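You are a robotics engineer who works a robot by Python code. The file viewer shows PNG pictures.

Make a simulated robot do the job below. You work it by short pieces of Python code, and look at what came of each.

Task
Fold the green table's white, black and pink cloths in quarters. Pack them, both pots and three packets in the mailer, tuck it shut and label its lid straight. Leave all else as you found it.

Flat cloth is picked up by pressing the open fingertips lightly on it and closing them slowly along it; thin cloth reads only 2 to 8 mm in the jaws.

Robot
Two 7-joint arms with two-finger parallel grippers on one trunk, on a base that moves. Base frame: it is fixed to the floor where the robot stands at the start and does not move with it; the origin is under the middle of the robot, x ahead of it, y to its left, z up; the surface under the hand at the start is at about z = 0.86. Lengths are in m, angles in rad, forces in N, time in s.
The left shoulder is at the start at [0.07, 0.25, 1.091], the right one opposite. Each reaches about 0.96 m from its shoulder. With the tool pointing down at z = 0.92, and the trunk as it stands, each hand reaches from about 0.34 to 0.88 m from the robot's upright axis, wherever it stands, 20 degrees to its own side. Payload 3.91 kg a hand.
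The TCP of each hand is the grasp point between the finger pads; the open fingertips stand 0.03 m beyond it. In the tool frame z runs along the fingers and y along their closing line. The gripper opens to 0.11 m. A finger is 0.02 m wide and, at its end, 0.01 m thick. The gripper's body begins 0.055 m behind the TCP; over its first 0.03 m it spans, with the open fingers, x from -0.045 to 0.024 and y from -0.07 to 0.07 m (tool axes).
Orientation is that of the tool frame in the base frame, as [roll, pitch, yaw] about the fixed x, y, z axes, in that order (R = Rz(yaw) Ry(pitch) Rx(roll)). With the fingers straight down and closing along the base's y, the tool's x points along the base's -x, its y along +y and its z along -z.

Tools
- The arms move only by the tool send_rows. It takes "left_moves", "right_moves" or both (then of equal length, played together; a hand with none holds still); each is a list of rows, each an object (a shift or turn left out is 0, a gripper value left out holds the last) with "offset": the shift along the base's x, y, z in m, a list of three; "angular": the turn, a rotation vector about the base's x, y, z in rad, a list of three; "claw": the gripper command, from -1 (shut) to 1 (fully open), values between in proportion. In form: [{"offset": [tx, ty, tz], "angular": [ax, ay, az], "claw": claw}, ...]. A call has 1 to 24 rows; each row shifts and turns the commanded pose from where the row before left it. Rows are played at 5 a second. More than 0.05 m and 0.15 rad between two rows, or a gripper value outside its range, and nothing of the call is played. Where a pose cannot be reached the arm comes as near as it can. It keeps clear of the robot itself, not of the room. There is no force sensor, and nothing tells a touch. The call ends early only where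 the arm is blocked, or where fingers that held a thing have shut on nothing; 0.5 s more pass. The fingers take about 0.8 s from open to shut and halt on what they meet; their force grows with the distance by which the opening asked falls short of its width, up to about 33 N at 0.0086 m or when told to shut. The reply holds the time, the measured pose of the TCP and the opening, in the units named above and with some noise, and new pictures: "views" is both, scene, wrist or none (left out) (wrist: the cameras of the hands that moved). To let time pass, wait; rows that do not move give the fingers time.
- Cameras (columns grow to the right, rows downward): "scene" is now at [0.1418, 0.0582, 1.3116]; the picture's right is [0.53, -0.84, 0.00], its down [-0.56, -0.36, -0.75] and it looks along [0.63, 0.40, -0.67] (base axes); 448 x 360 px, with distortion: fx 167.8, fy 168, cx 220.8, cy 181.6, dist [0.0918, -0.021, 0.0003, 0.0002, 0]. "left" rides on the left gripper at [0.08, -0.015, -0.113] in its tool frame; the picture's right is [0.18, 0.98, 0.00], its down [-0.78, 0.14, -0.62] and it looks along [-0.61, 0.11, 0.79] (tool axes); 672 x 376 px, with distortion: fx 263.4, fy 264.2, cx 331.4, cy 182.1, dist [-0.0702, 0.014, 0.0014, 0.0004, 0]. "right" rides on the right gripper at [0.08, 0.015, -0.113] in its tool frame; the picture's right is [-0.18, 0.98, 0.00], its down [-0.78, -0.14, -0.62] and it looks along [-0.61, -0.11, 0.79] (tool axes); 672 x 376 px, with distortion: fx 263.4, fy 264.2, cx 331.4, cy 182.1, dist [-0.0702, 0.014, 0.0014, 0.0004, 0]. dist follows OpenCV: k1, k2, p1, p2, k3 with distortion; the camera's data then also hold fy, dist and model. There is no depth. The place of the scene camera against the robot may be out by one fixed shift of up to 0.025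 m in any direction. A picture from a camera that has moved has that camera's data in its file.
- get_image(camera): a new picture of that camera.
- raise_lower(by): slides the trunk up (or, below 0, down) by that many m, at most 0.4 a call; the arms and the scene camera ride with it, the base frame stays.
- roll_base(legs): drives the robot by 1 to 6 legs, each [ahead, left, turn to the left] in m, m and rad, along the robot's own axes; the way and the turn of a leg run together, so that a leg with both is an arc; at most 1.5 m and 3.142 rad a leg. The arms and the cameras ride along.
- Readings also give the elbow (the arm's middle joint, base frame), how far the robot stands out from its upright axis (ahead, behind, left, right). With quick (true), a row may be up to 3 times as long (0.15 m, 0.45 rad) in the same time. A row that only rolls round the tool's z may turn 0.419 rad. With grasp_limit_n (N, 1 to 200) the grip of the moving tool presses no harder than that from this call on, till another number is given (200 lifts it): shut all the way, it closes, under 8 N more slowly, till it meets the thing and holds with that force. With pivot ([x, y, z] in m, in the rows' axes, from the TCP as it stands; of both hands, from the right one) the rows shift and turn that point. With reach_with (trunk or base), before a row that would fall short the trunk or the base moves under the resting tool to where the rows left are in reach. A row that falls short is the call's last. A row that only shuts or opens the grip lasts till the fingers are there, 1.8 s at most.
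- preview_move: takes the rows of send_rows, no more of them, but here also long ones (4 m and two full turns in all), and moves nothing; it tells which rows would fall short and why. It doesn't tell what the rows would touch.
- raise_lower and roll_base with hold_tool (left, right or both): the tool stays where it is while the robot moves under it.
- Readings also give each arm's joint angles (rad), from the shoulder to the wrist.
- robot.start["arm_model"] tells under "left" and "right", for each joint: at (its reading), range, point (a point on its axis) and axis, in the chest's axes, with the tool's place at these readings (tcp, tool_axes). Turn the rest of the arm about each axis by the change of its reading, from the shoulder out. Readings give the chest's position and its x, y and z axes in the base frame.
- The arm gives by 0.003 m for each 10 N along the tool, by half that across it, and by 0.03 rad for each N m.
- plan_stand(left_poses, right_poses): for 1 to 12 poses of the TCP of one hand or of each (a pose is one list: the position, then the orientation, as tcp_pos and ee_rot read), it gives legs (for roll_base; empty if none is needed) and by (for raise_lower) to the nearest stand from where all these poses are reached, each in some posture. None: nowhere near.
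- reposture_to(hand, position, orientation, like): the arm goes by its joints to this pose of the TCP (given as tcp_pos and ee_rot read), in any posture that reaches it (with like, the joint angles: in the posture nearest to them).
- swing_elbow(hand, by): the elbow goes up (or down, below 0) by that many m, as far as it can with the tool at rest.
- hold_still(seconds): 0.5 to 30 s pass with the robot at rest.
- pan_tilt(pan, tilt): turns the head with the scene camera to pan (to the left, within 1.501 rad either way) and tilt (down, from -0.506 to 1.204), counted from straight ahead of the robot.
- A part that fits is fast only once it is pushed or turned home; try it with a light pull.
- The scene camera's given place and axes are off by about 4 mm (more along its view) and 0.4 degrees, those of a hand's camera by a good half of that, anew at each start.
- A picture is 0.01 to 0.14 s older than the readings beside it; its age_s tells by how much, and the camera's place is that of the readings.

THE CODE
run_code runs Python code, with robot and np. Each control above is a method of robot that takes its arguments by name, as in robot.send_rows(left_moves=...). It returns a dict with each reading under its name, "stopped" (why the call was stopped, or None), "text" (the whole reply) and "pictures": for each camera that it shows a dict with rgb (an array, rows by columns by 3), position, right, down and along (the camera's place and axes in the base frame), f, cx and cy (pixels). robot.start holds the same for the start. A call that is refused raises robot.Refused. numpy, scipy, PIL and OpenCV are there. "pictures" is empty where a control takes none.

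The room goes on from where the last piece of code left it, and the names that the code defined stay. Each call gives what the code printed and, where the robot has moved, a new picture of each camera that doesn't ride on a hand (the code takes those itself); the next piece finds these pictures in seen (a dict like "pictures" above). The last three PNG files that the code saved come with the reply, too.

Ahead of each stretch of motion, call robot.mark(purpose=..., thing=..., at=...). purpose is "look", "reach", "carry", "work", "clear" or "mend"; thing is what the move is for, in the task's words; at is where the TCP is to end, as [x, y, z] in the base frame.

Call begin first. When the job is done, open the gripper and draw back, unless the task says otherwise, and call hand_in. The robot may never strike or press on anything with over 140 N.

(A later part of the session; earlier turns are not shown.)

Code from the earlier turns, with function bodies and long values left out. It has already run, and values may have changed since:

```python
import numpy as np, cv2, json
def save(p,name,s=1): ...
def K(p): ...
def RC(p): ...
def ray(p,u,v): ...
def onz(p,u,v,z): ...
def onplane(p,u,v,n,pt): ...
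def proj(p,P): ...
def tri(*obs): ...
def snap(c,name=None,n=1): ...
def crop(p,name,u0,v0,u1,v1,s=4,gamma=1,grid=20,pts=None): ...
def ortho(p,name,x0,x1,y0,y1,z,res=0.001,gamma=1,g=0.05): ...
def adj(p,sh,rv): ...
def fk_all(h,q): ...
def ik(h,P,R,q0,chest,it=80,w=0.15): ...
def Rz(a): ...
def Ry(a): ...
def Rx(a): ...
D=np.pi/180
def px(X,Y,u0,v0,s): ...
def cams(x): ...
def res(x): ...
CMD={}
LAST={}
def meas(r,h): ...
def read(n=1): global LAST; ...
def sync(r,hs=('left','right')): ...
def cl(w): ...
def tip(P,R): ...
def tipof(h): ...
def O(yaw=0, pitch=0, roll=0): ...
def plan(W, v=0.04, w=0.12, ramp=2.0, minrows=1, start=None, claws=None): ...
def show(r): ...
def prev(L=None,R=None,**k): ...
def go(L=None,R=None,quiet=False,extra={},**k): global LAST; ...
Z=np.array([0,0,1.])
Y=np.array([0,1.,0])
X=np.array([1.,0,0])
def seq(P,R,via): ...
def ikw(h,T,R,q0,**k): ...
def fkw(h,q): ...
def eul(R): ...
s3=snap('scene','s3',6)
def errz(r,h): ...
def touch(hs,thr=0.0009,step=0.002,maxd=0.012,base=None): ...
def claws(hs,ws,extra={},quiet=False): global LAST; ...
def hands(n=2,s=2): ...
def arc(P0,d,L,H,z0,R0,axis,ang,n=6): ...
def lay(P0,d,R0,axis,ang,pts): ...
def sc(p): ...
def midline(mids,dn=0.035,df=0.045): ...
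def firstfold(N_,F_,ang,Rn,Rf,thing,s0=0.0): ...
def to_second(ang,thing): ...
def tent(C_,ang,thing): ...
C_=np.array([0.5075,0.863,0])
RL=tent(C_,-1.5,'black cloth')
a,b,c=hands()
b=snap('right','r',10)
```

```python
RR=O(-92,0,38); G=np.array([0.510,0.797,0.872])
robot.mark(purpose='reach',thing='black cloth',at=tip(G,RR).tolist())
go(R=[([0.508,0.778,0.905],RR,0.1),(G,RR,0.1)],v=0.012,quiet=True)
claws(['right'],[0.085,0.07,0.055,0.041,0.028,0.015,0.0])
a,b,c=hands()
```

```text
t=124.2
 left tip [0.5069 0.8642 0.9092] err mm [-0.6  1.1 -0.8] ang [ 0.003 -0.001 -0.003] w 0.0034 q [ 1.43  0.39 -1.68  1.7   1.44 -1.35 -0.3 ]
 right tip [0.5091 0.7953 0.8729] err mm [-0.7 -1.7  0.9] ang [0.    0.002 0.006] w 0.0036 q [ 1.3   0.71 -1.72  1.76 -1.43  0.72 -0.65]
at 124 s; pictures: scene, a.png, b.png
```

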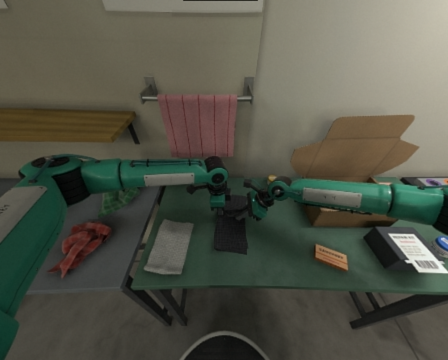

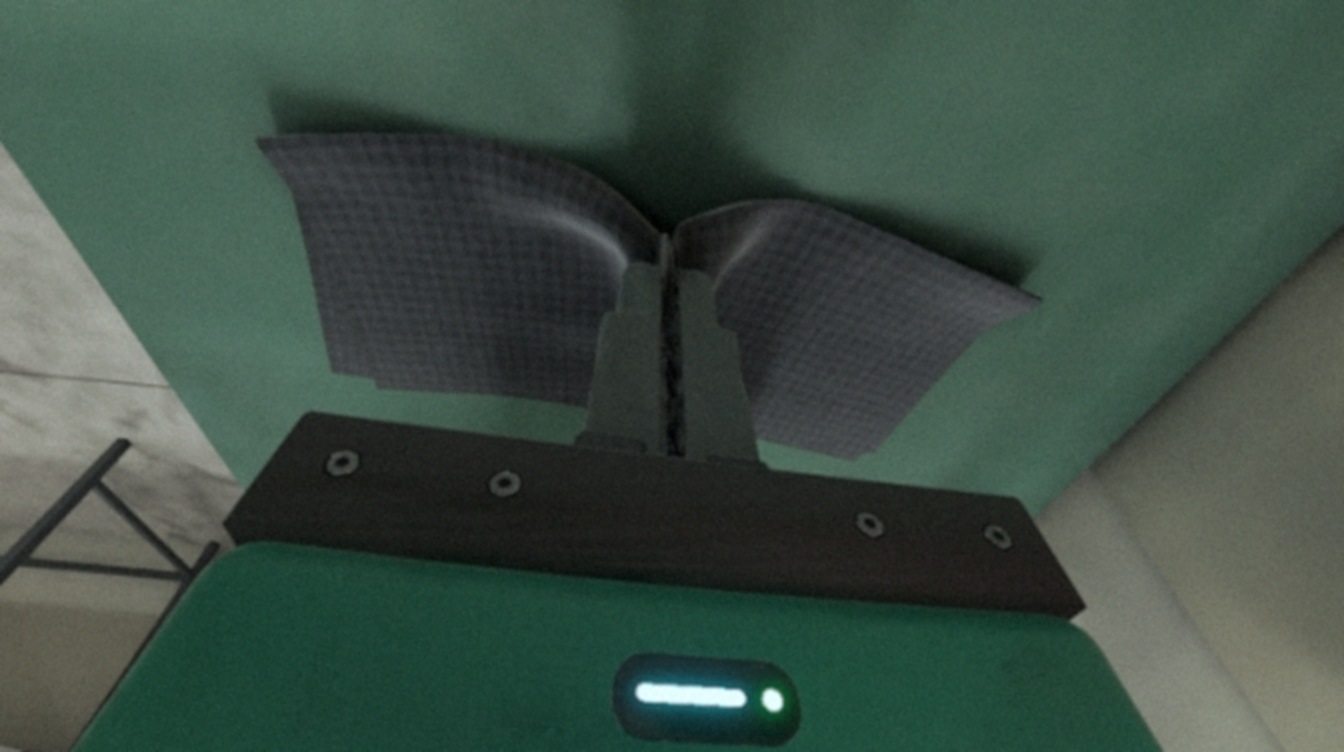

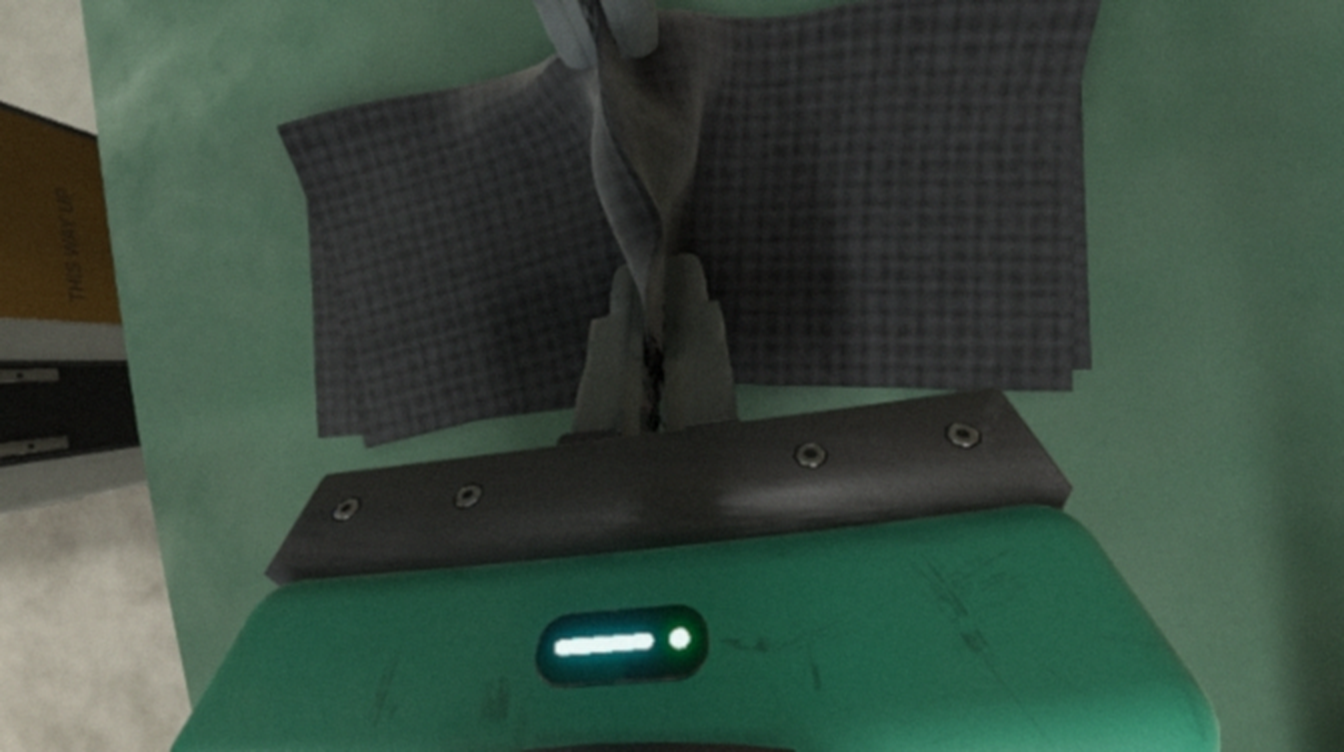

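```python
def secondlay(RL,RR,y,dm,thing,dy=-0.068,x0=0.555):
    tl,tr=tipof('left'),tipof('right'); off0=tr-tl
    L=[(tl+[0.005,(y-tl[1])*0.12,0.09],RL),(np.array([x0-0.008,tl[1]+(y-tl[1])*0.65,1.06]),RL)]
    R=[(L[0][0]+[0,dy,-dm],RR),(L[1][0]+[0,dy,-dm],RR)]
    pts=[(x0,1.045,0),(x0-0.06,0.98,0.25),(x0-0.12,0.925,0.55),(x0-0.175,0.897,0.85),(x0-0.222,0.886,1)]
    for x,z,f in pts:
        L.append((np.array([x,y,z]),Ry(-10*D*f)@RL)); th=f*72*D
        R.append((np.array([x+dm*np.sin(th),y+dy,max(z-dm*np.cos(th),0.877)]),Ry(-10*D*f)@RR))
    return L,R
L,R=secondlay(RL,RR,0.69,0.03,'black cloth')
r=prev(L=L,R=R,v=0.025)
if 'short' not in r['text']:
    robot.mark(purpose='work',thing='black cloth',at=tip(*L[-1]).tolist())
    go(L=L,R=R,v=0.027)
    a,b,c=hands()
```

```text
25 rows: every row is in reach
t=129.3
 left tip [0.3336 0.6896 0.8869] err mm [ 0.6 -0.2  0.9] ang [-0.008  0.     0.001] w 0.0036 q [ 1.44 -0.06 -1.84  1.88  1.16 -1.35  0.4 ]
 right tip [0.3591 0.6223 0.8768] err mm [-2.2  0.4 -0.2] ang [-0.003  0.002  0.011] w 0.0036 q [ 1.18  1.34 -1.76  2.25 -1.65  0.57 -0.83]
at 129 s; pictures: scene, a.png, b.png
```

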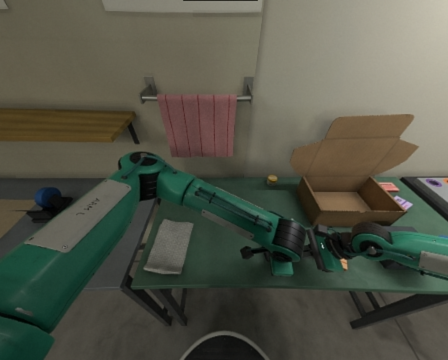

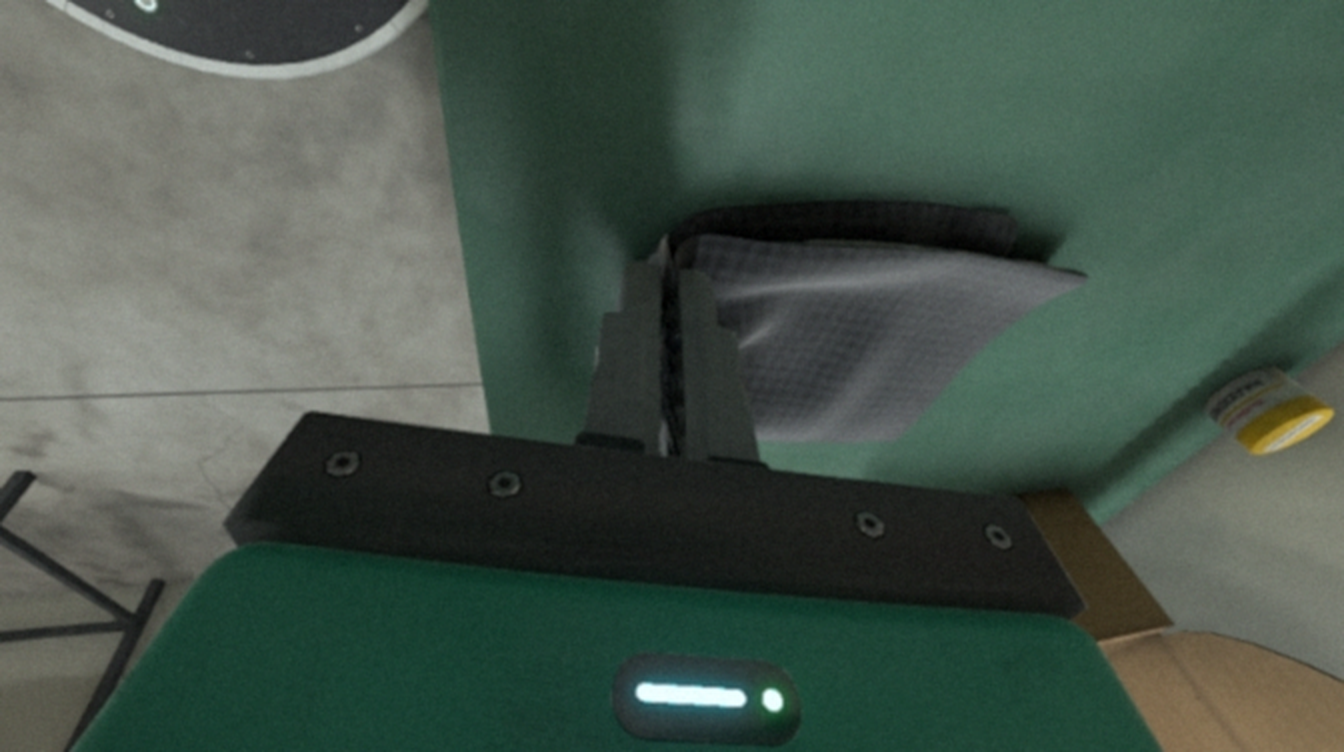

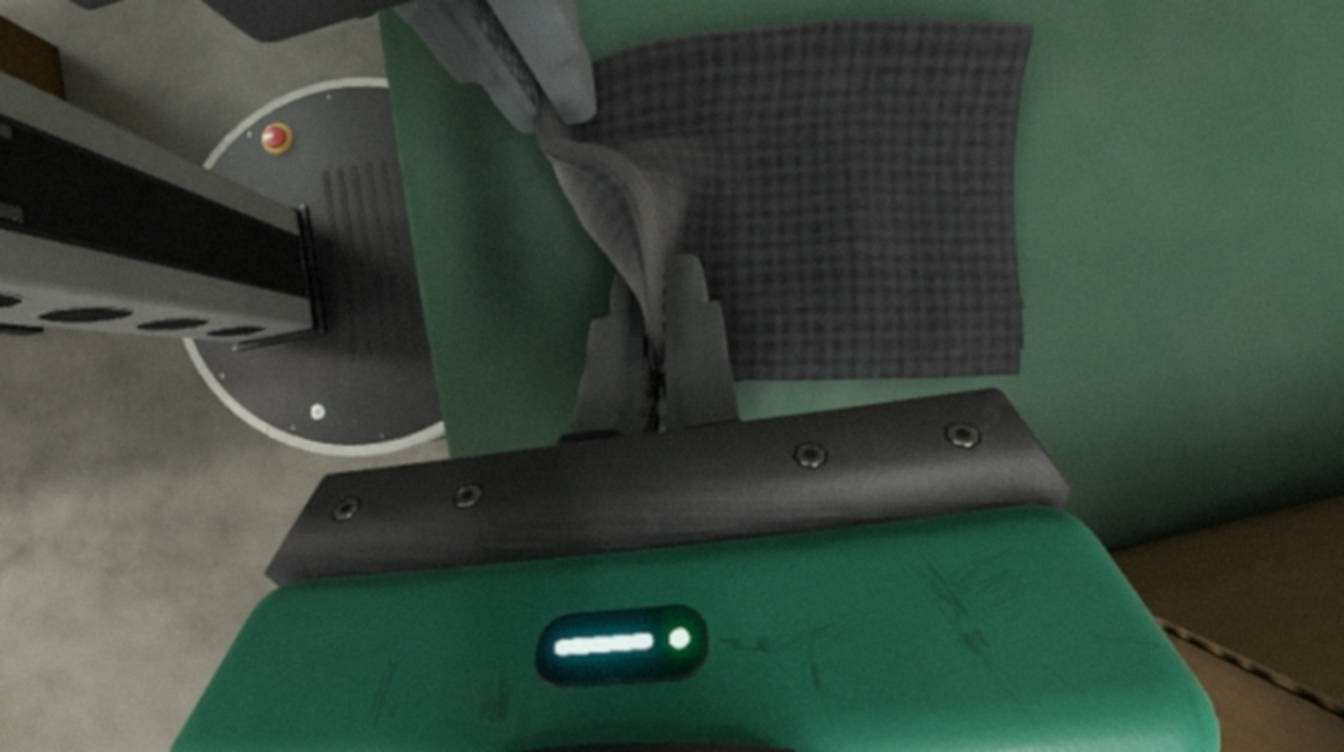

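```python
S3=sc(s3)
for nm,uv in [('shelf far',px(405,340,0,0,3)),('bracket bottom',px(415,431,0,0,3)),('plateL',(148.5,76)),('plateR',(249.5,77))]: print(nm,onplane(S3,*uv,X,[0.80,0,0]))
P=onplane(S3,*px(405,340,0,0,3),X,[0.80,0,0]); print('shelf near',onz(S3,*px(343,420,0,0,3),P[2]))
for nm,uv in [('bl',px(337,738,130,65,8)),('br',px(832,735,130,65,8)),('railL',px(103,262,130,65,8)),('railR',px(980,266,130,65,8))]: print(nm,onplane(S3,*uv,X,[0.648 if nm[0]=='b' else 0.657,0,0]))
tl,tr=tipof('left'),tipof('right')
PL=O(-90,0,-52); PR=O(-90,0,55)
L=[(tl+[-0.025,0,0.035],),([0.36,0.85,0.98],O(-90,0,-20),0.05),([0.52,1.09,1.07],O(-90,0,-45)),([0.63,1.11,1.11],PL)]
R=[(tr+[-0.04,0,0.04],),([0.36,0.64,1.0],O(-90,0,42),0.05),([0.52,0.74,1.08],O(-90,0,50)),([0.63,0.77,1.11],PR)]
r=prev(L=L,R=R)
for h,T,Rr,q in [('left',*L[-1][:2],LAST['left_joint angles']),('right',*R[-1][:2],LAST['right_joint angles'])]:
    qq=ikw(h,T,Rr,q)[0]; print(qq,fkw(h,qq)[2][[3,5]])
```

```text
shelf far [0.8    1.2275 1.1758]
bracket bottom [0.8    1.2652 1.0354]
plateL [0.8    1.1284 1.3049]
plateR [0.8    0.7706 1.3047]
shelf near [0.5865 1.2092 1.1758]
bl [0.648  1.0637 1.07  ]
br [0.648  0.819  1.0761]
railL [0.657  1.1081 1.2813]
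railR [0.657  0.7727 1.2835]
20 rows: every row is in reach
[ 1.263   0.8335 -1.0291  1.265   2.1291 -1.4694 -1.194 ] [[0.2803 1.3785 1.1673]
 [0.6298 1.2834 1.2454]]
[ 1.4426  0.7041 -1.3854  1.4515 -0.9171  1.0392 -0.9963] [[0.3485 0.3511 1.204 ]
 [0.63   0.5898 1.2362]]
at 129 s; pictures: scene
```

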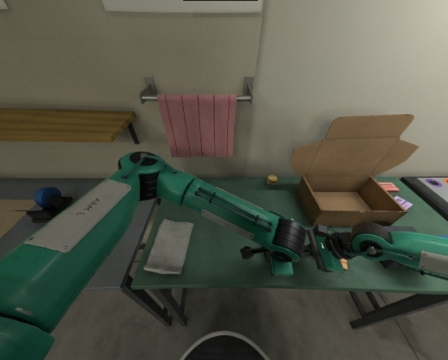

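```python
PL=Rz(-45*D)@O(0,92); PR=Rz(45*D)@O(0,92)
L=[(tl+[-0.025,0,0.035],),([0.37,0.84,0.97],O(-65,15,-10),0.05),([0.50,1.02,1.04],Rz(-42*D)@O(-8,55)),([0.59,1.06,1.085],PL)]
R=[(tr+[-0.04,0,0.04],),([0.38,0.64,0.99],O(-55,15,35),0.05),([0.50,0.74,1.05],Rz(40*D)@O(-25,60)),([0.59,0.82,1.09],PR)]
r=prev(L=L,R=R)
L2=L+[([0.655,1.037,1.085],PL),([0.55,1.0,1.03],Ry(30*D)@PL),([0.42,0.94,0.95],Ry(70*D)@PL),([0.31,0.93,0.89],Ry(90*D)@PL)]
R2_=R+[([0.655,0.846,1.09],PR),([0.55,0.81,1.03],Ry(30*D)@PR),([0.42,0.75,0.95],Ry(70*D)@PR),([0.31,0.74,0.89],Ry(90*D)@PR)]
r=prev(L=L2,R=R2_)
for h,W,q in [('left',L2,LAST['left_joint angles']),('right',R2_,LAST['right_joint angles'])]:
    for wp in W[1:]:
        q,e,m,el=ikw(h,wp[0],wp[1],q); print(h,q.round(2),round(e,3),round(m,2),el.round(2),fkw(h,q)[2][5].round(2))
```

```text
27 rows: every row is in reach
42 rows: every row is in reach
left [ 1.53  0.41 -1.73  2.25  1.13 -1.36  0.76] 0.0 0.27 [0.39 1.24 1.22] [0.31 0.88 1.18]
left [ 1.29  1.18 -1.49  2.27  0.9  -0.62  0.46] 0.0 0.24 [0.17 1.45 1.2 ] [0.37 1.14 1.17]
left [ 0.75  1.12 -1.02  1.94  0.62  0.13  0.57] 0.0 0.57 [0.14 1.44 1.11] [0.43 1.22 1.08]
left [ 0.96  0.99 -1.19  1.76  0.58  0.14  0.65] 0.0 0.75 [0.21 1.42 1.11] [0.5  1.19 1.08]
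left [ 1.04  1.11 -1.35  2.08  0.85 -0.24  0.8 ] 0.0 0.44 [0.18 1.44 1.15] [0.41 1.16 1.1 ]
left [ 1.01  1.04 -1.4   2.23  1.21 -0.64  1.01] 0.0 0.28 [0.2  1.43 1.13] [0.36 1.1  1.09]
left [ 0.81  1.04 -1.4   2.31  1.27 -0.72  1.11] 0.0 0.2 [0.17 1.43 1.1 ] [0.3  1.09 1.05]
right [ 1.23  1.36 -1.48  2.41 -1.75  0.81 -1.04] 0.0 0.1 [0.13 0.2  1.21] [0.32 0.52 1.16]
right [ 0.92  0.97 -1.11  2.34 -2.55  0.9  -1.94] 0.0 0.17 [0.23 0.27 1.1 ] [0.35 0.62 1.16]
right [ 0.53  0.56 -0.73  2.02 -2.75  0.4  -2.74] 0.0 0.11 [0.22 0.39 0.95] [0.43 0.66 1.08]
right [ 0.7   0.49 -0.83  1.81 -2.73  0.32 -2.72] 0.0 0.14 [0.27 0.42 0.98] [0.5  0.69 1.08]
right [ 0.66  0.71 -0.9   2.11 -2.54  0.68 -2.35] 0.0 0.32 [0.24 0.34 1.  ] [0.41 0.65 1.1 ]
right [ 0.72  1.   -1.07  2.27 -2.    0.79 -2.14] 0.0 0.25 [0.19 0.26 1.07] [0.36 0.59 1.09]
right [ 0.63  1.09 -1.21  2.34 -1.89  0.77 -2.05] 0.0 0.17 [0.16 0.24 1.08] [0.3  0.58 1.05]
at 129 s; pictures: scene
```

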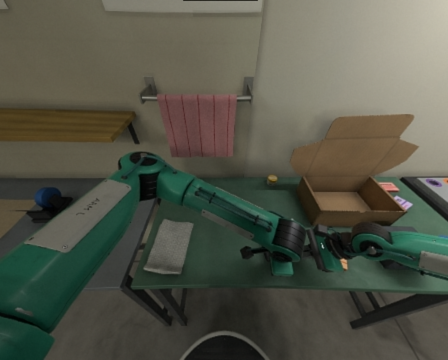

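```python
PR=Rz(50*D)@O(0,68)
R=[(tr+[-0.04,0,0.04],),([0.38,0.64,0.99],O(-55,12,35),0.05),([0.50,0.74,1.06],Rz(42*D)@O(-25,50)),([0.59,0.81,1.095],PR)]
q=LAST['right_joint angles']
for wp in R[1:]+[([0.655,0.846,1.09],PR),([0.55,0.81,1.03],Ry(25*D)@PR),([0.31,0.74,0.89],Ry(65*D)@PR)]:
    q,e,m,el=ikw('right',wp[0],wp[1],q); print(q.round(2),round(e,3),round(m,2),el.round(2),wp[1][:,2].round(2))
r=prev(L=L,R=R)
robot.mark(purpose='clear',thing='black cloth',at=(CMD['left'][0]+[-0.025,0,0.035]).tolist())
claws(['left','right'],[0.02,0.04],quiet=True)
robot.mark(purpose='reach',thing='pink cloth',at=tip(*L[-1][:2]).tolist())
r=go(L=L,R=R,v=[0.02,0.045,0.045,0.035],w=0.135); print(r['left_elbow'],r['right_elbow'])
a,b,c=hands(); crop(c,'c.png',130,90,340,290,5,0.7,10)
```

```text
[ 1.24  1.35 -1.48  2.38 -1.66  0.84 -1.1 ] 0.0 0.13 [0.14 0.2  1.21] [ 0.21  0.56 -0.8 ]
[ 1.34  0.98 -1.44  2.3  -2.28  0.92 -1.92] 0.0 0.21 [0.27 0.27 1.19] [ 0.57  0.51 -0.64]
[ 1.36  0.83 -1.49  2.03 -2.43  0.51 -2.37] 0.0 0.43 [0.31 0.31 1.18] [ 0.6   0.71 -0.37]
[ 1.47  0.67 -1.62  1.8  -2.39  0.4  -2.36] 0.0 0.47 [0.36 0.36 1.21] [ 0.6   0.71 -0.37]
[ 1.59  0.8  -1.83  2.   -1.95  0.43 -2.37] 0.0 0.51 [0.33 0.32 1.24] [ 0.38  0.71 -0.59]
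[ 1.05  1.09 -1.64  2.28 -1.61  0.65 -2.52] 0.0 0.24 [0.21 0.25 1.14] [-0.09  0.71 -0.7 ]
26 rows: every row is in reach
t=137.6
 left tip [0.5898 1.0605 1.0849] err mm [-0.2  0.5 -0.1] ang [0.003 0.001 0.001] w 0.0497 q [ 0.72  1.12 -0.98  1.96  0.53  0.11  0.65]
 right tip [0.5888 0.8085 1.0956] err mm [-1.1 -1.6  0.6] ang [0.003 0.003 0.001] w 0.0509 q [ 1.52  0.84 -1.68  2.05 -2.55  0.44 -2.16]
[0.139, 1.4441, 1.1069] [0.315, 0.3102, 1.2229]
at 138 s; pictures: scene, a.png, b.png, c.png
```

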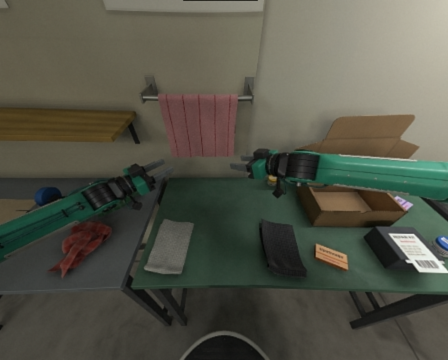

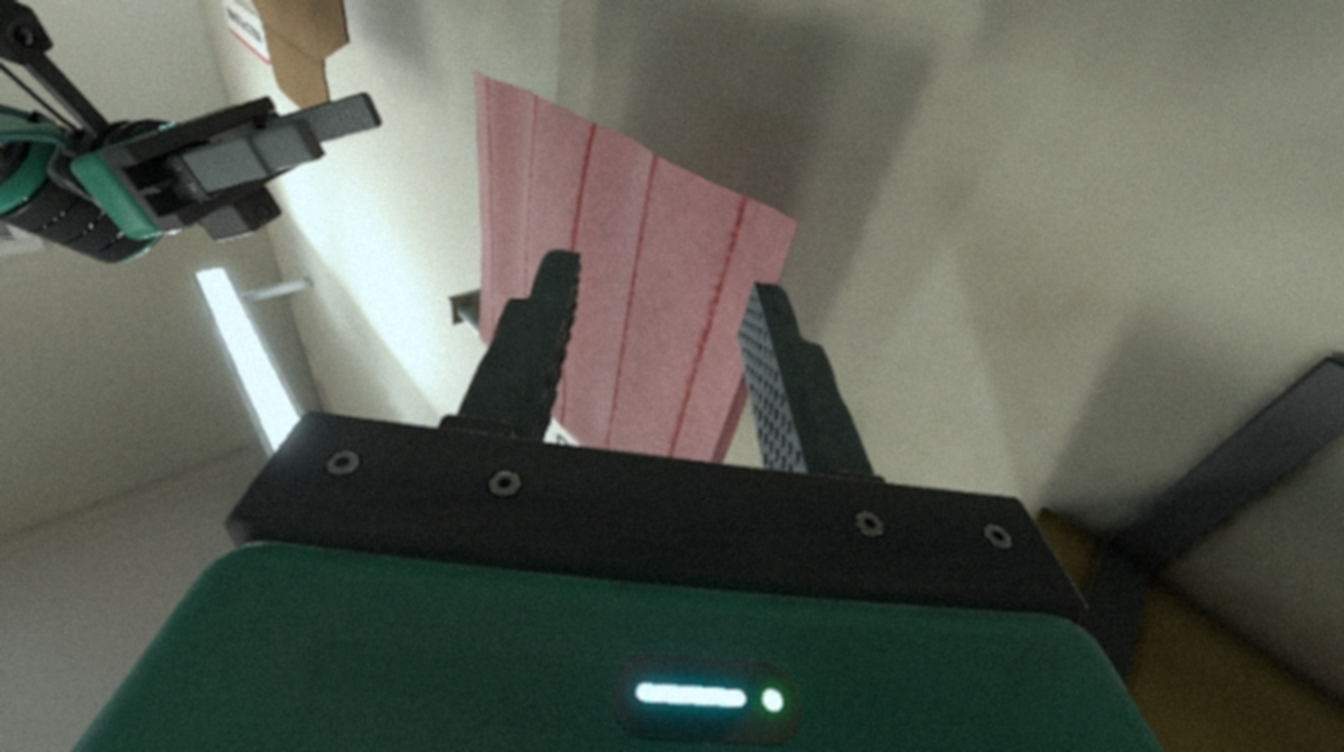

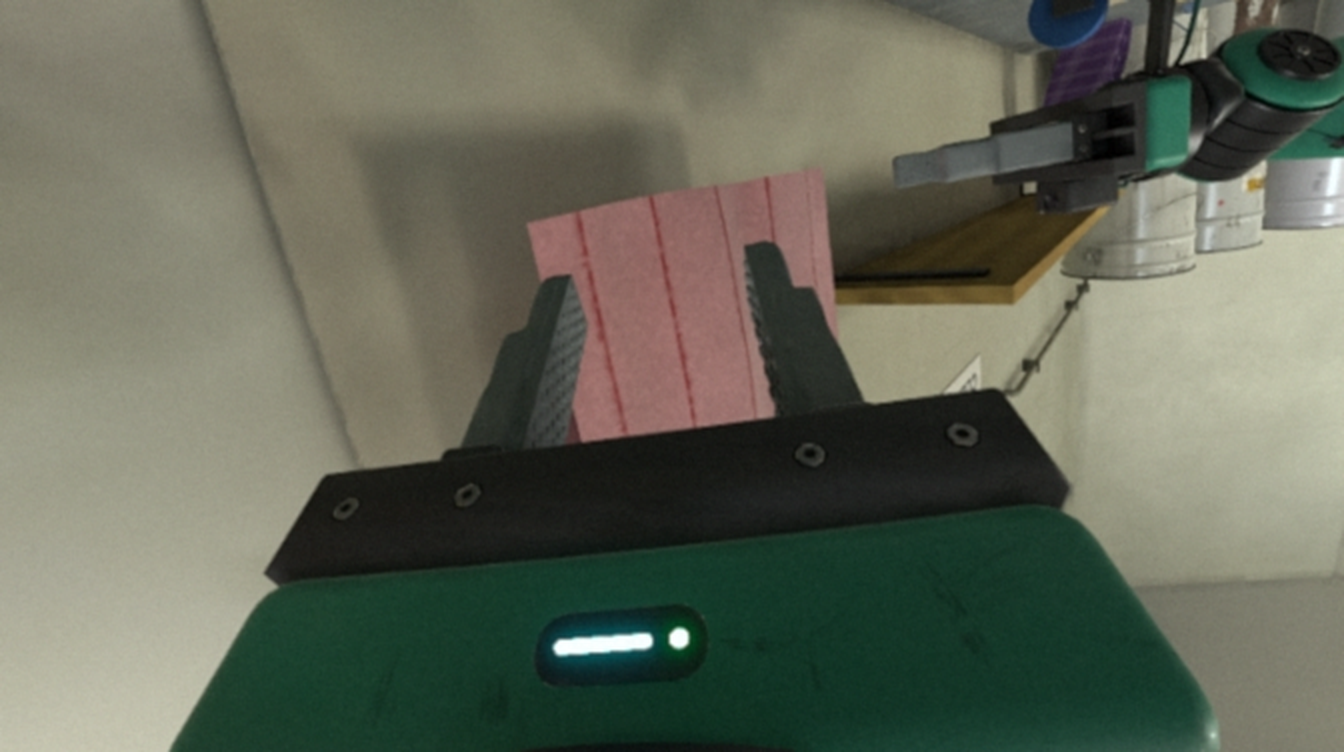

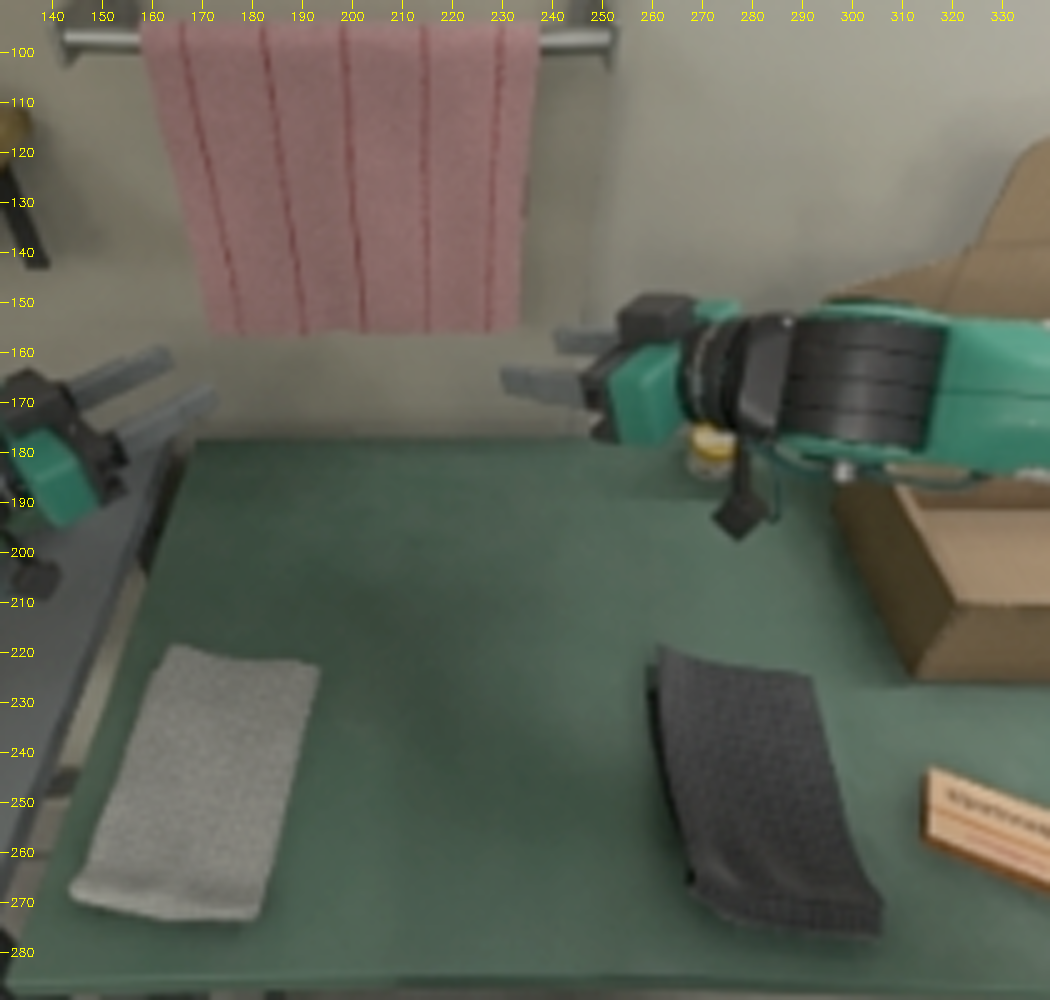

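```python
print('left corner',tri((a,*px(797,220,0,0,2)),(b,*px(822,169,0,0,2))),tri((a,*px(797,220,0,0,2)),(S3,*px(337,738,130,65,8))))
print('right corner',tri((a,*px(475,72,0,0,2)),(b,*px(527,222,0,0,2))),tri((b,*px(527,222,0,0,2)),(S3,*px(832,735,130,65,8))))
print('shelf',tri((b,*px(1015,303,0,0,2)),(S3,*px(343,418,0,0,3))))
print('back',onplane(a,*px(746,375,0,0,2),Y,[0,1.06,0]),onplane(b,*px(568,432,0,0,2),Y,[0,0.817,0]))
crop(a,'a.png',340,90,430,240,6,0.7,10); crop(b,'b.png',250,100,330,230,6,0.7,10)
```

```text
left corner (array([0.6601, 1.0604, 1.0667]), [0.006949806908300923, 0.0069498069083011]) (array([0.6499, 1.065 , 1.0693]), [0.00087788260329785, 0.0008778826032975923])
right corner (array([0.6627, 0.8143, 1.0748]), [0.008231862284758905, 0.008231862284758947]) (array([0.6666, 0.8167, 1.0651]), [0.002232423731378644, 0.0022324237313787404])
shelf (array([0.5676, 1.1939, 1.1894]), [0.00032538187591396876, 0.00032538187591398633])
back [0.666  1.06   1.1572] [0.6768 0.817  1.163 ]
at 138 s; pictures: a.png, b.png
```

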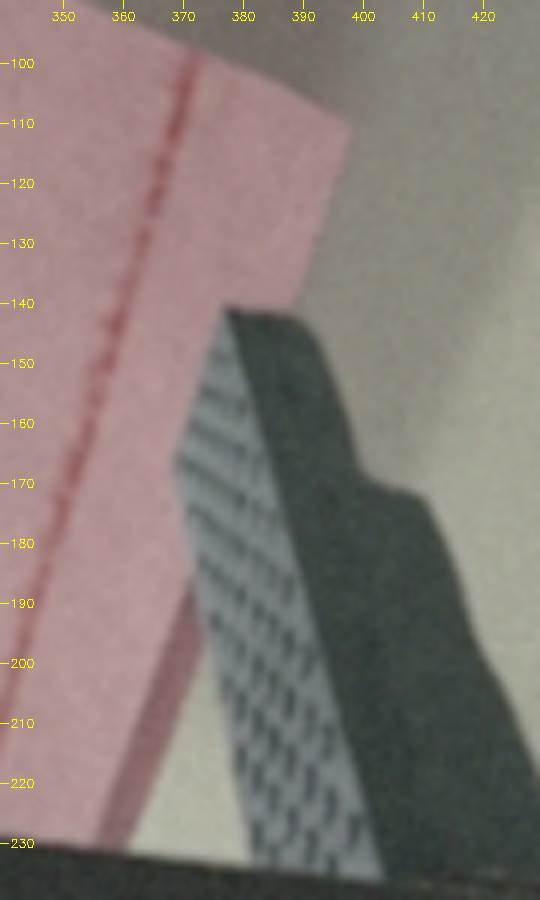

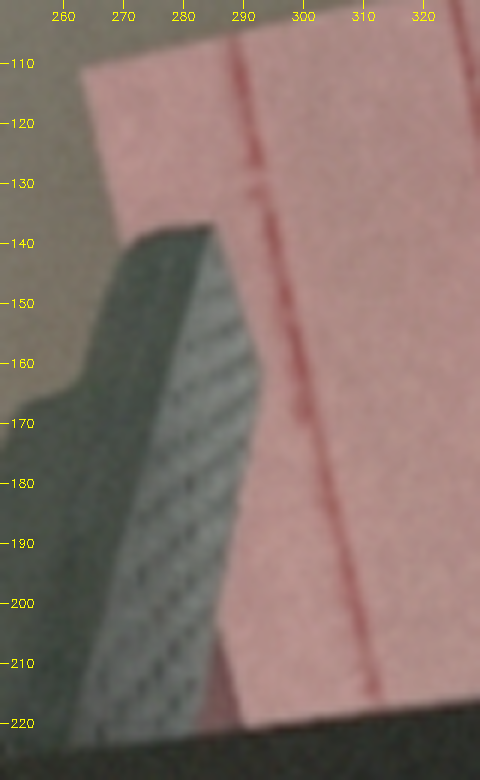

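```python
L=[([0.642,1.057,1.088],PL,0.06),([0.663,1.036,1.088],PL)]
R=[([0.648,0.817,1.092],PR,0.06),([0.670,0.843,1.087],PR)]
prev(L=L,R=R)
robot.mark(purpose='reach',thing='pink cloth',at=tip(*L[-1][:2]).tolist())
r=go(L=L,R=R,v=0.015)
a,b,c=hands()
```

```text
5 rows: every row is in reach
t=139.7
 left tip [0.6626 1.0372 1.0871] err mm [-0.4  1.2 -0.9] ang [-0.     0.003 -0.001] w 0.0598 q [ 0.97  0.98 -1.18  1.75  0.49  0.13  0.74]
 right tip [0.6692 0.8412 1.0874] err mm [-0.8 -1.8  0.4] ang [ 0.001 -0.001  0.   ] w 0.0588 q [ 1.57  0.66 -1.75  1.76 -2.46  0.32 -2.22]
at 140 s; pictures: scene, a.png, b.png
```

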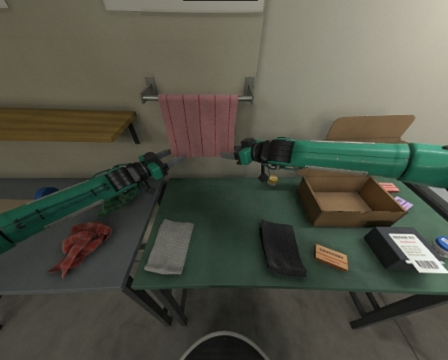

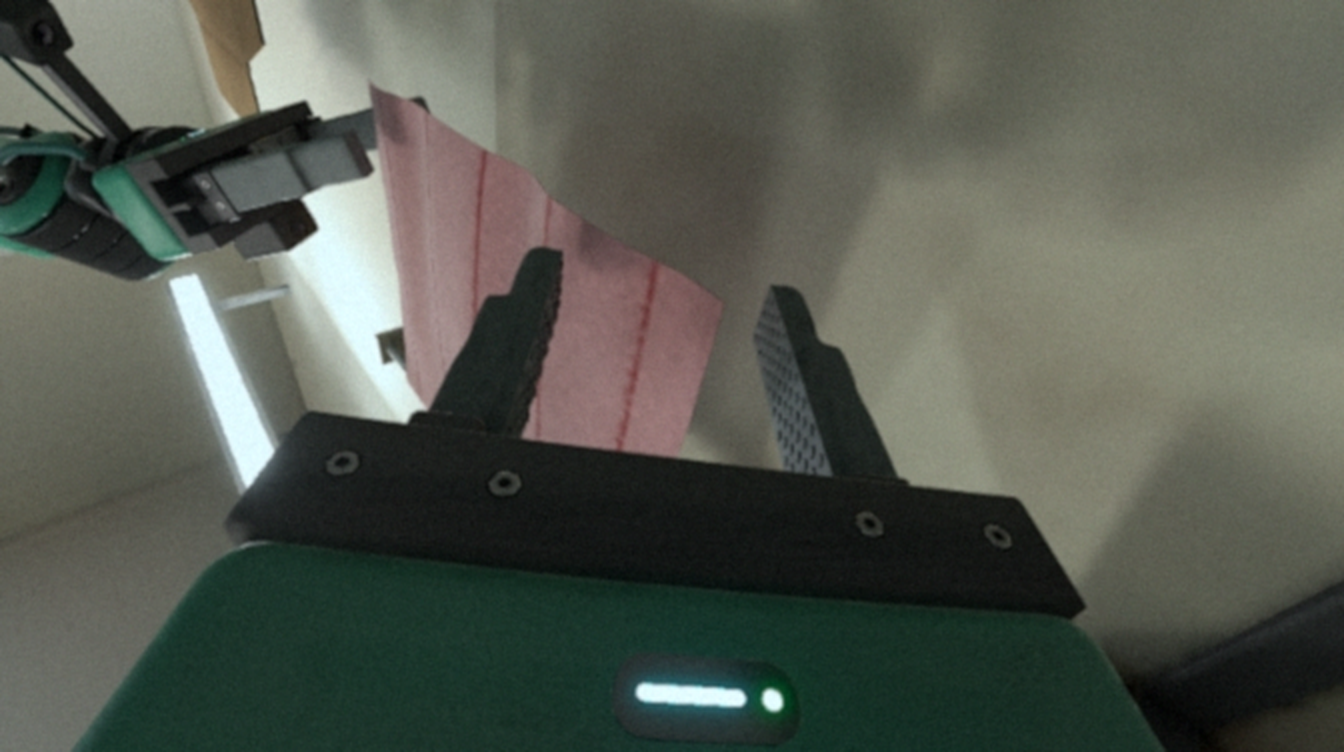

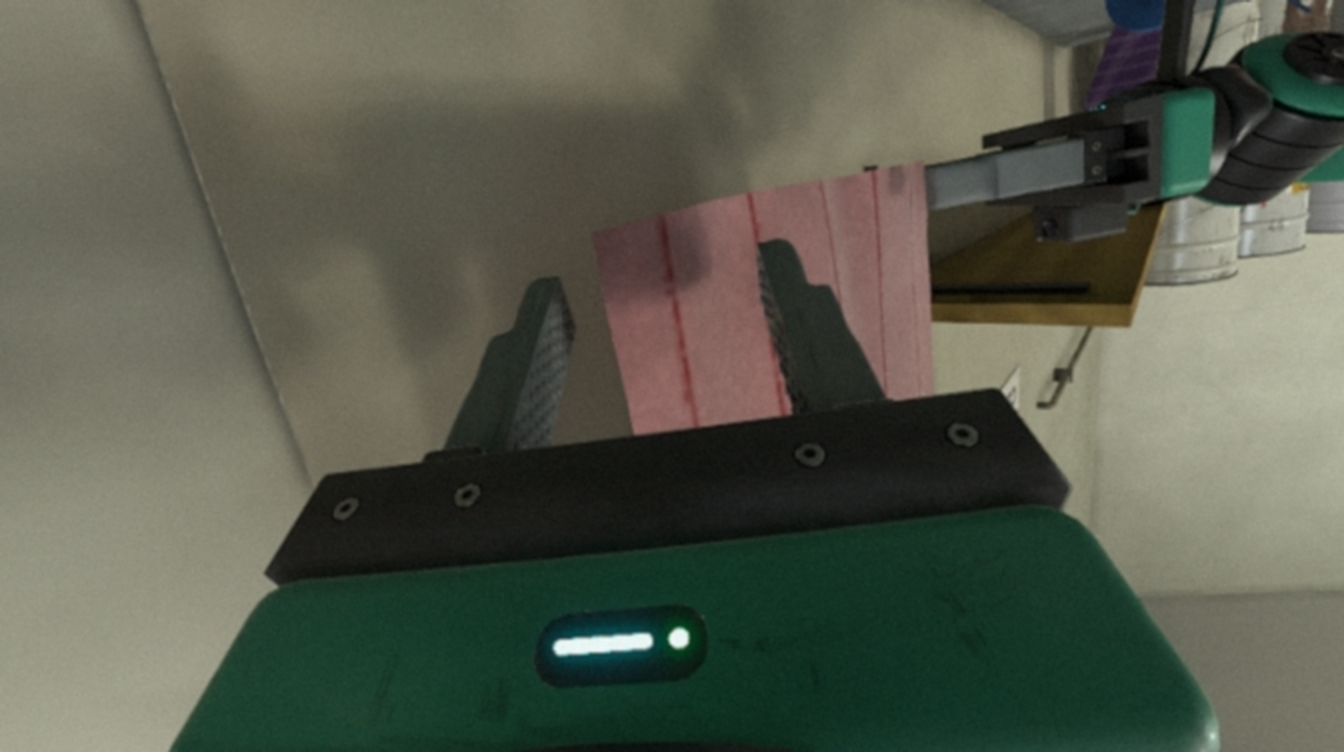

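```python
tl,tr=tipof('left'),tipof('right')
pts=[(0.57,-0.055,1.07,0.22),(0.48,-0.092,1.03,0.48),(0.42,-0.102,0.975,0.7),(0.37,-0.104,0.92,0.88),(0.318,-0.104,0.892,1)]
L=[(np.array([x,tl[1]+dy,z]),Ry(90*D*f)@PL) for x,dy,z,f in pts]; R=[(np.array([x+0.003,tr[1]+dy-0.002,z]),Ry(62*D*f)@PR) for x,dy,z,f in pts]
r=prev(L=L,R=R,v=0.035)
robot.mark(purpose='carry',thing='pink cloth',at=tip(*L[-1][:2]).tolist())
r=claws(['left','right'],[0.04,0.02,0.0])
a,b,c=hands()
```

```text
16 rows: every row is in reach
t=145.7
 left tip [0.6628 1.0371 1.0876] err mm [-0.2  1.1 -0.5] ang [-0.002 -0.001 -0.001] w 0.0017 q [ 0.96  0.98 -1.18  1.75  0.49  0.13  0.74]
 right tip [0.6687 0.8413 1.0875] err mm [-1.3 -1.7  0.6] ang [-0.001  0.002 -0.001] w 0.0019 q [ 1.58  0.66 -1.76  1.77 -2.45  0.32 -2.22]
at 146 s; pictures: scene, a.png, b.png
```

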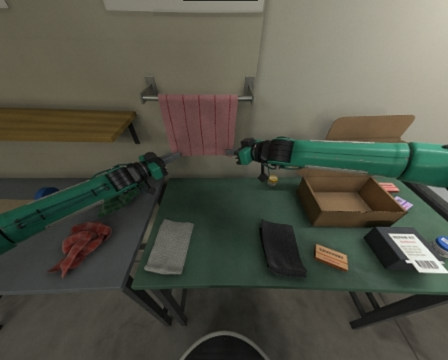

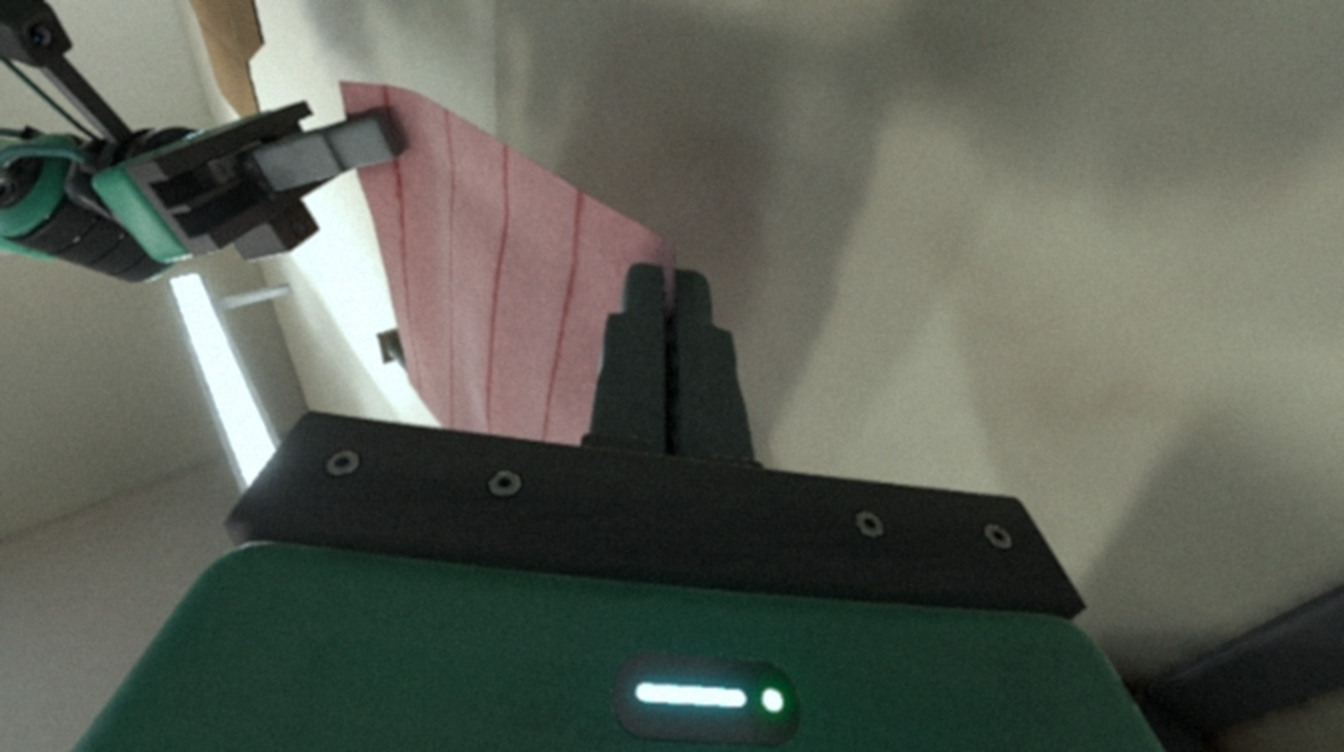

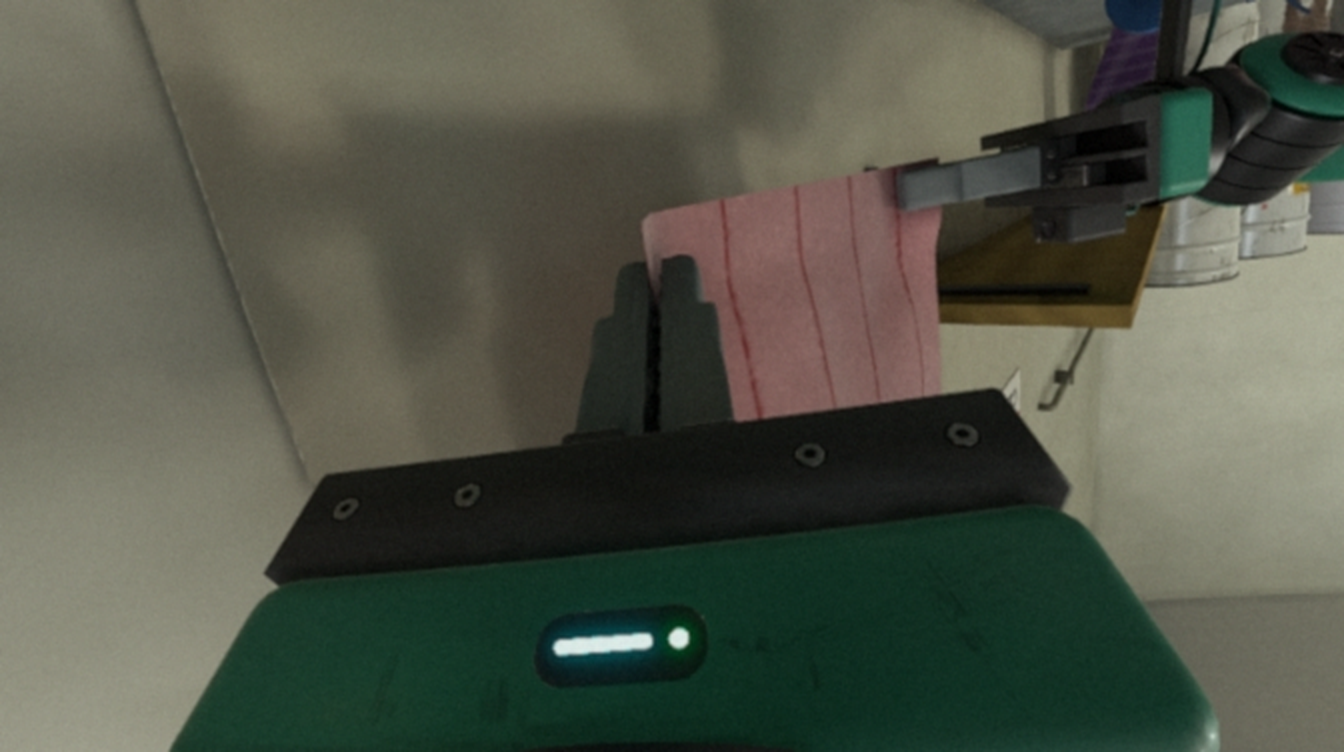

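```python
r=go(L=L,R=R,v=0.035); print(r['left_elbow'],r['right_elbow'])
a,b,c=hands(); crop(c,'c.png',130,90,340,290,5,0.7,10)
```

```text
t=149.3
 left tip [0.3172 0.9322 0.8918] err mm [-0.7  0.3 -0.3] ang [-0.005  0.001 -0.004] w 0.0017 q [ 0.92  1.06 -1.49  2.31  1.31 -0.68  1.1 ]
 right tip [0.3194 0.7349 0.8929] err mm [-1.7 -2.2  0.8] ang [ 0.004 -0.004  0.   ] w 0.0019 q [ 1.49  1.04 -2.14  2.29 -1.58  0.39 -2.52]
[0.1781, 1.4302, 1.112] [0.2491, 0.2549, 1.213]
at 149 s; pictures: scene, a.png, b.png, c.png
```

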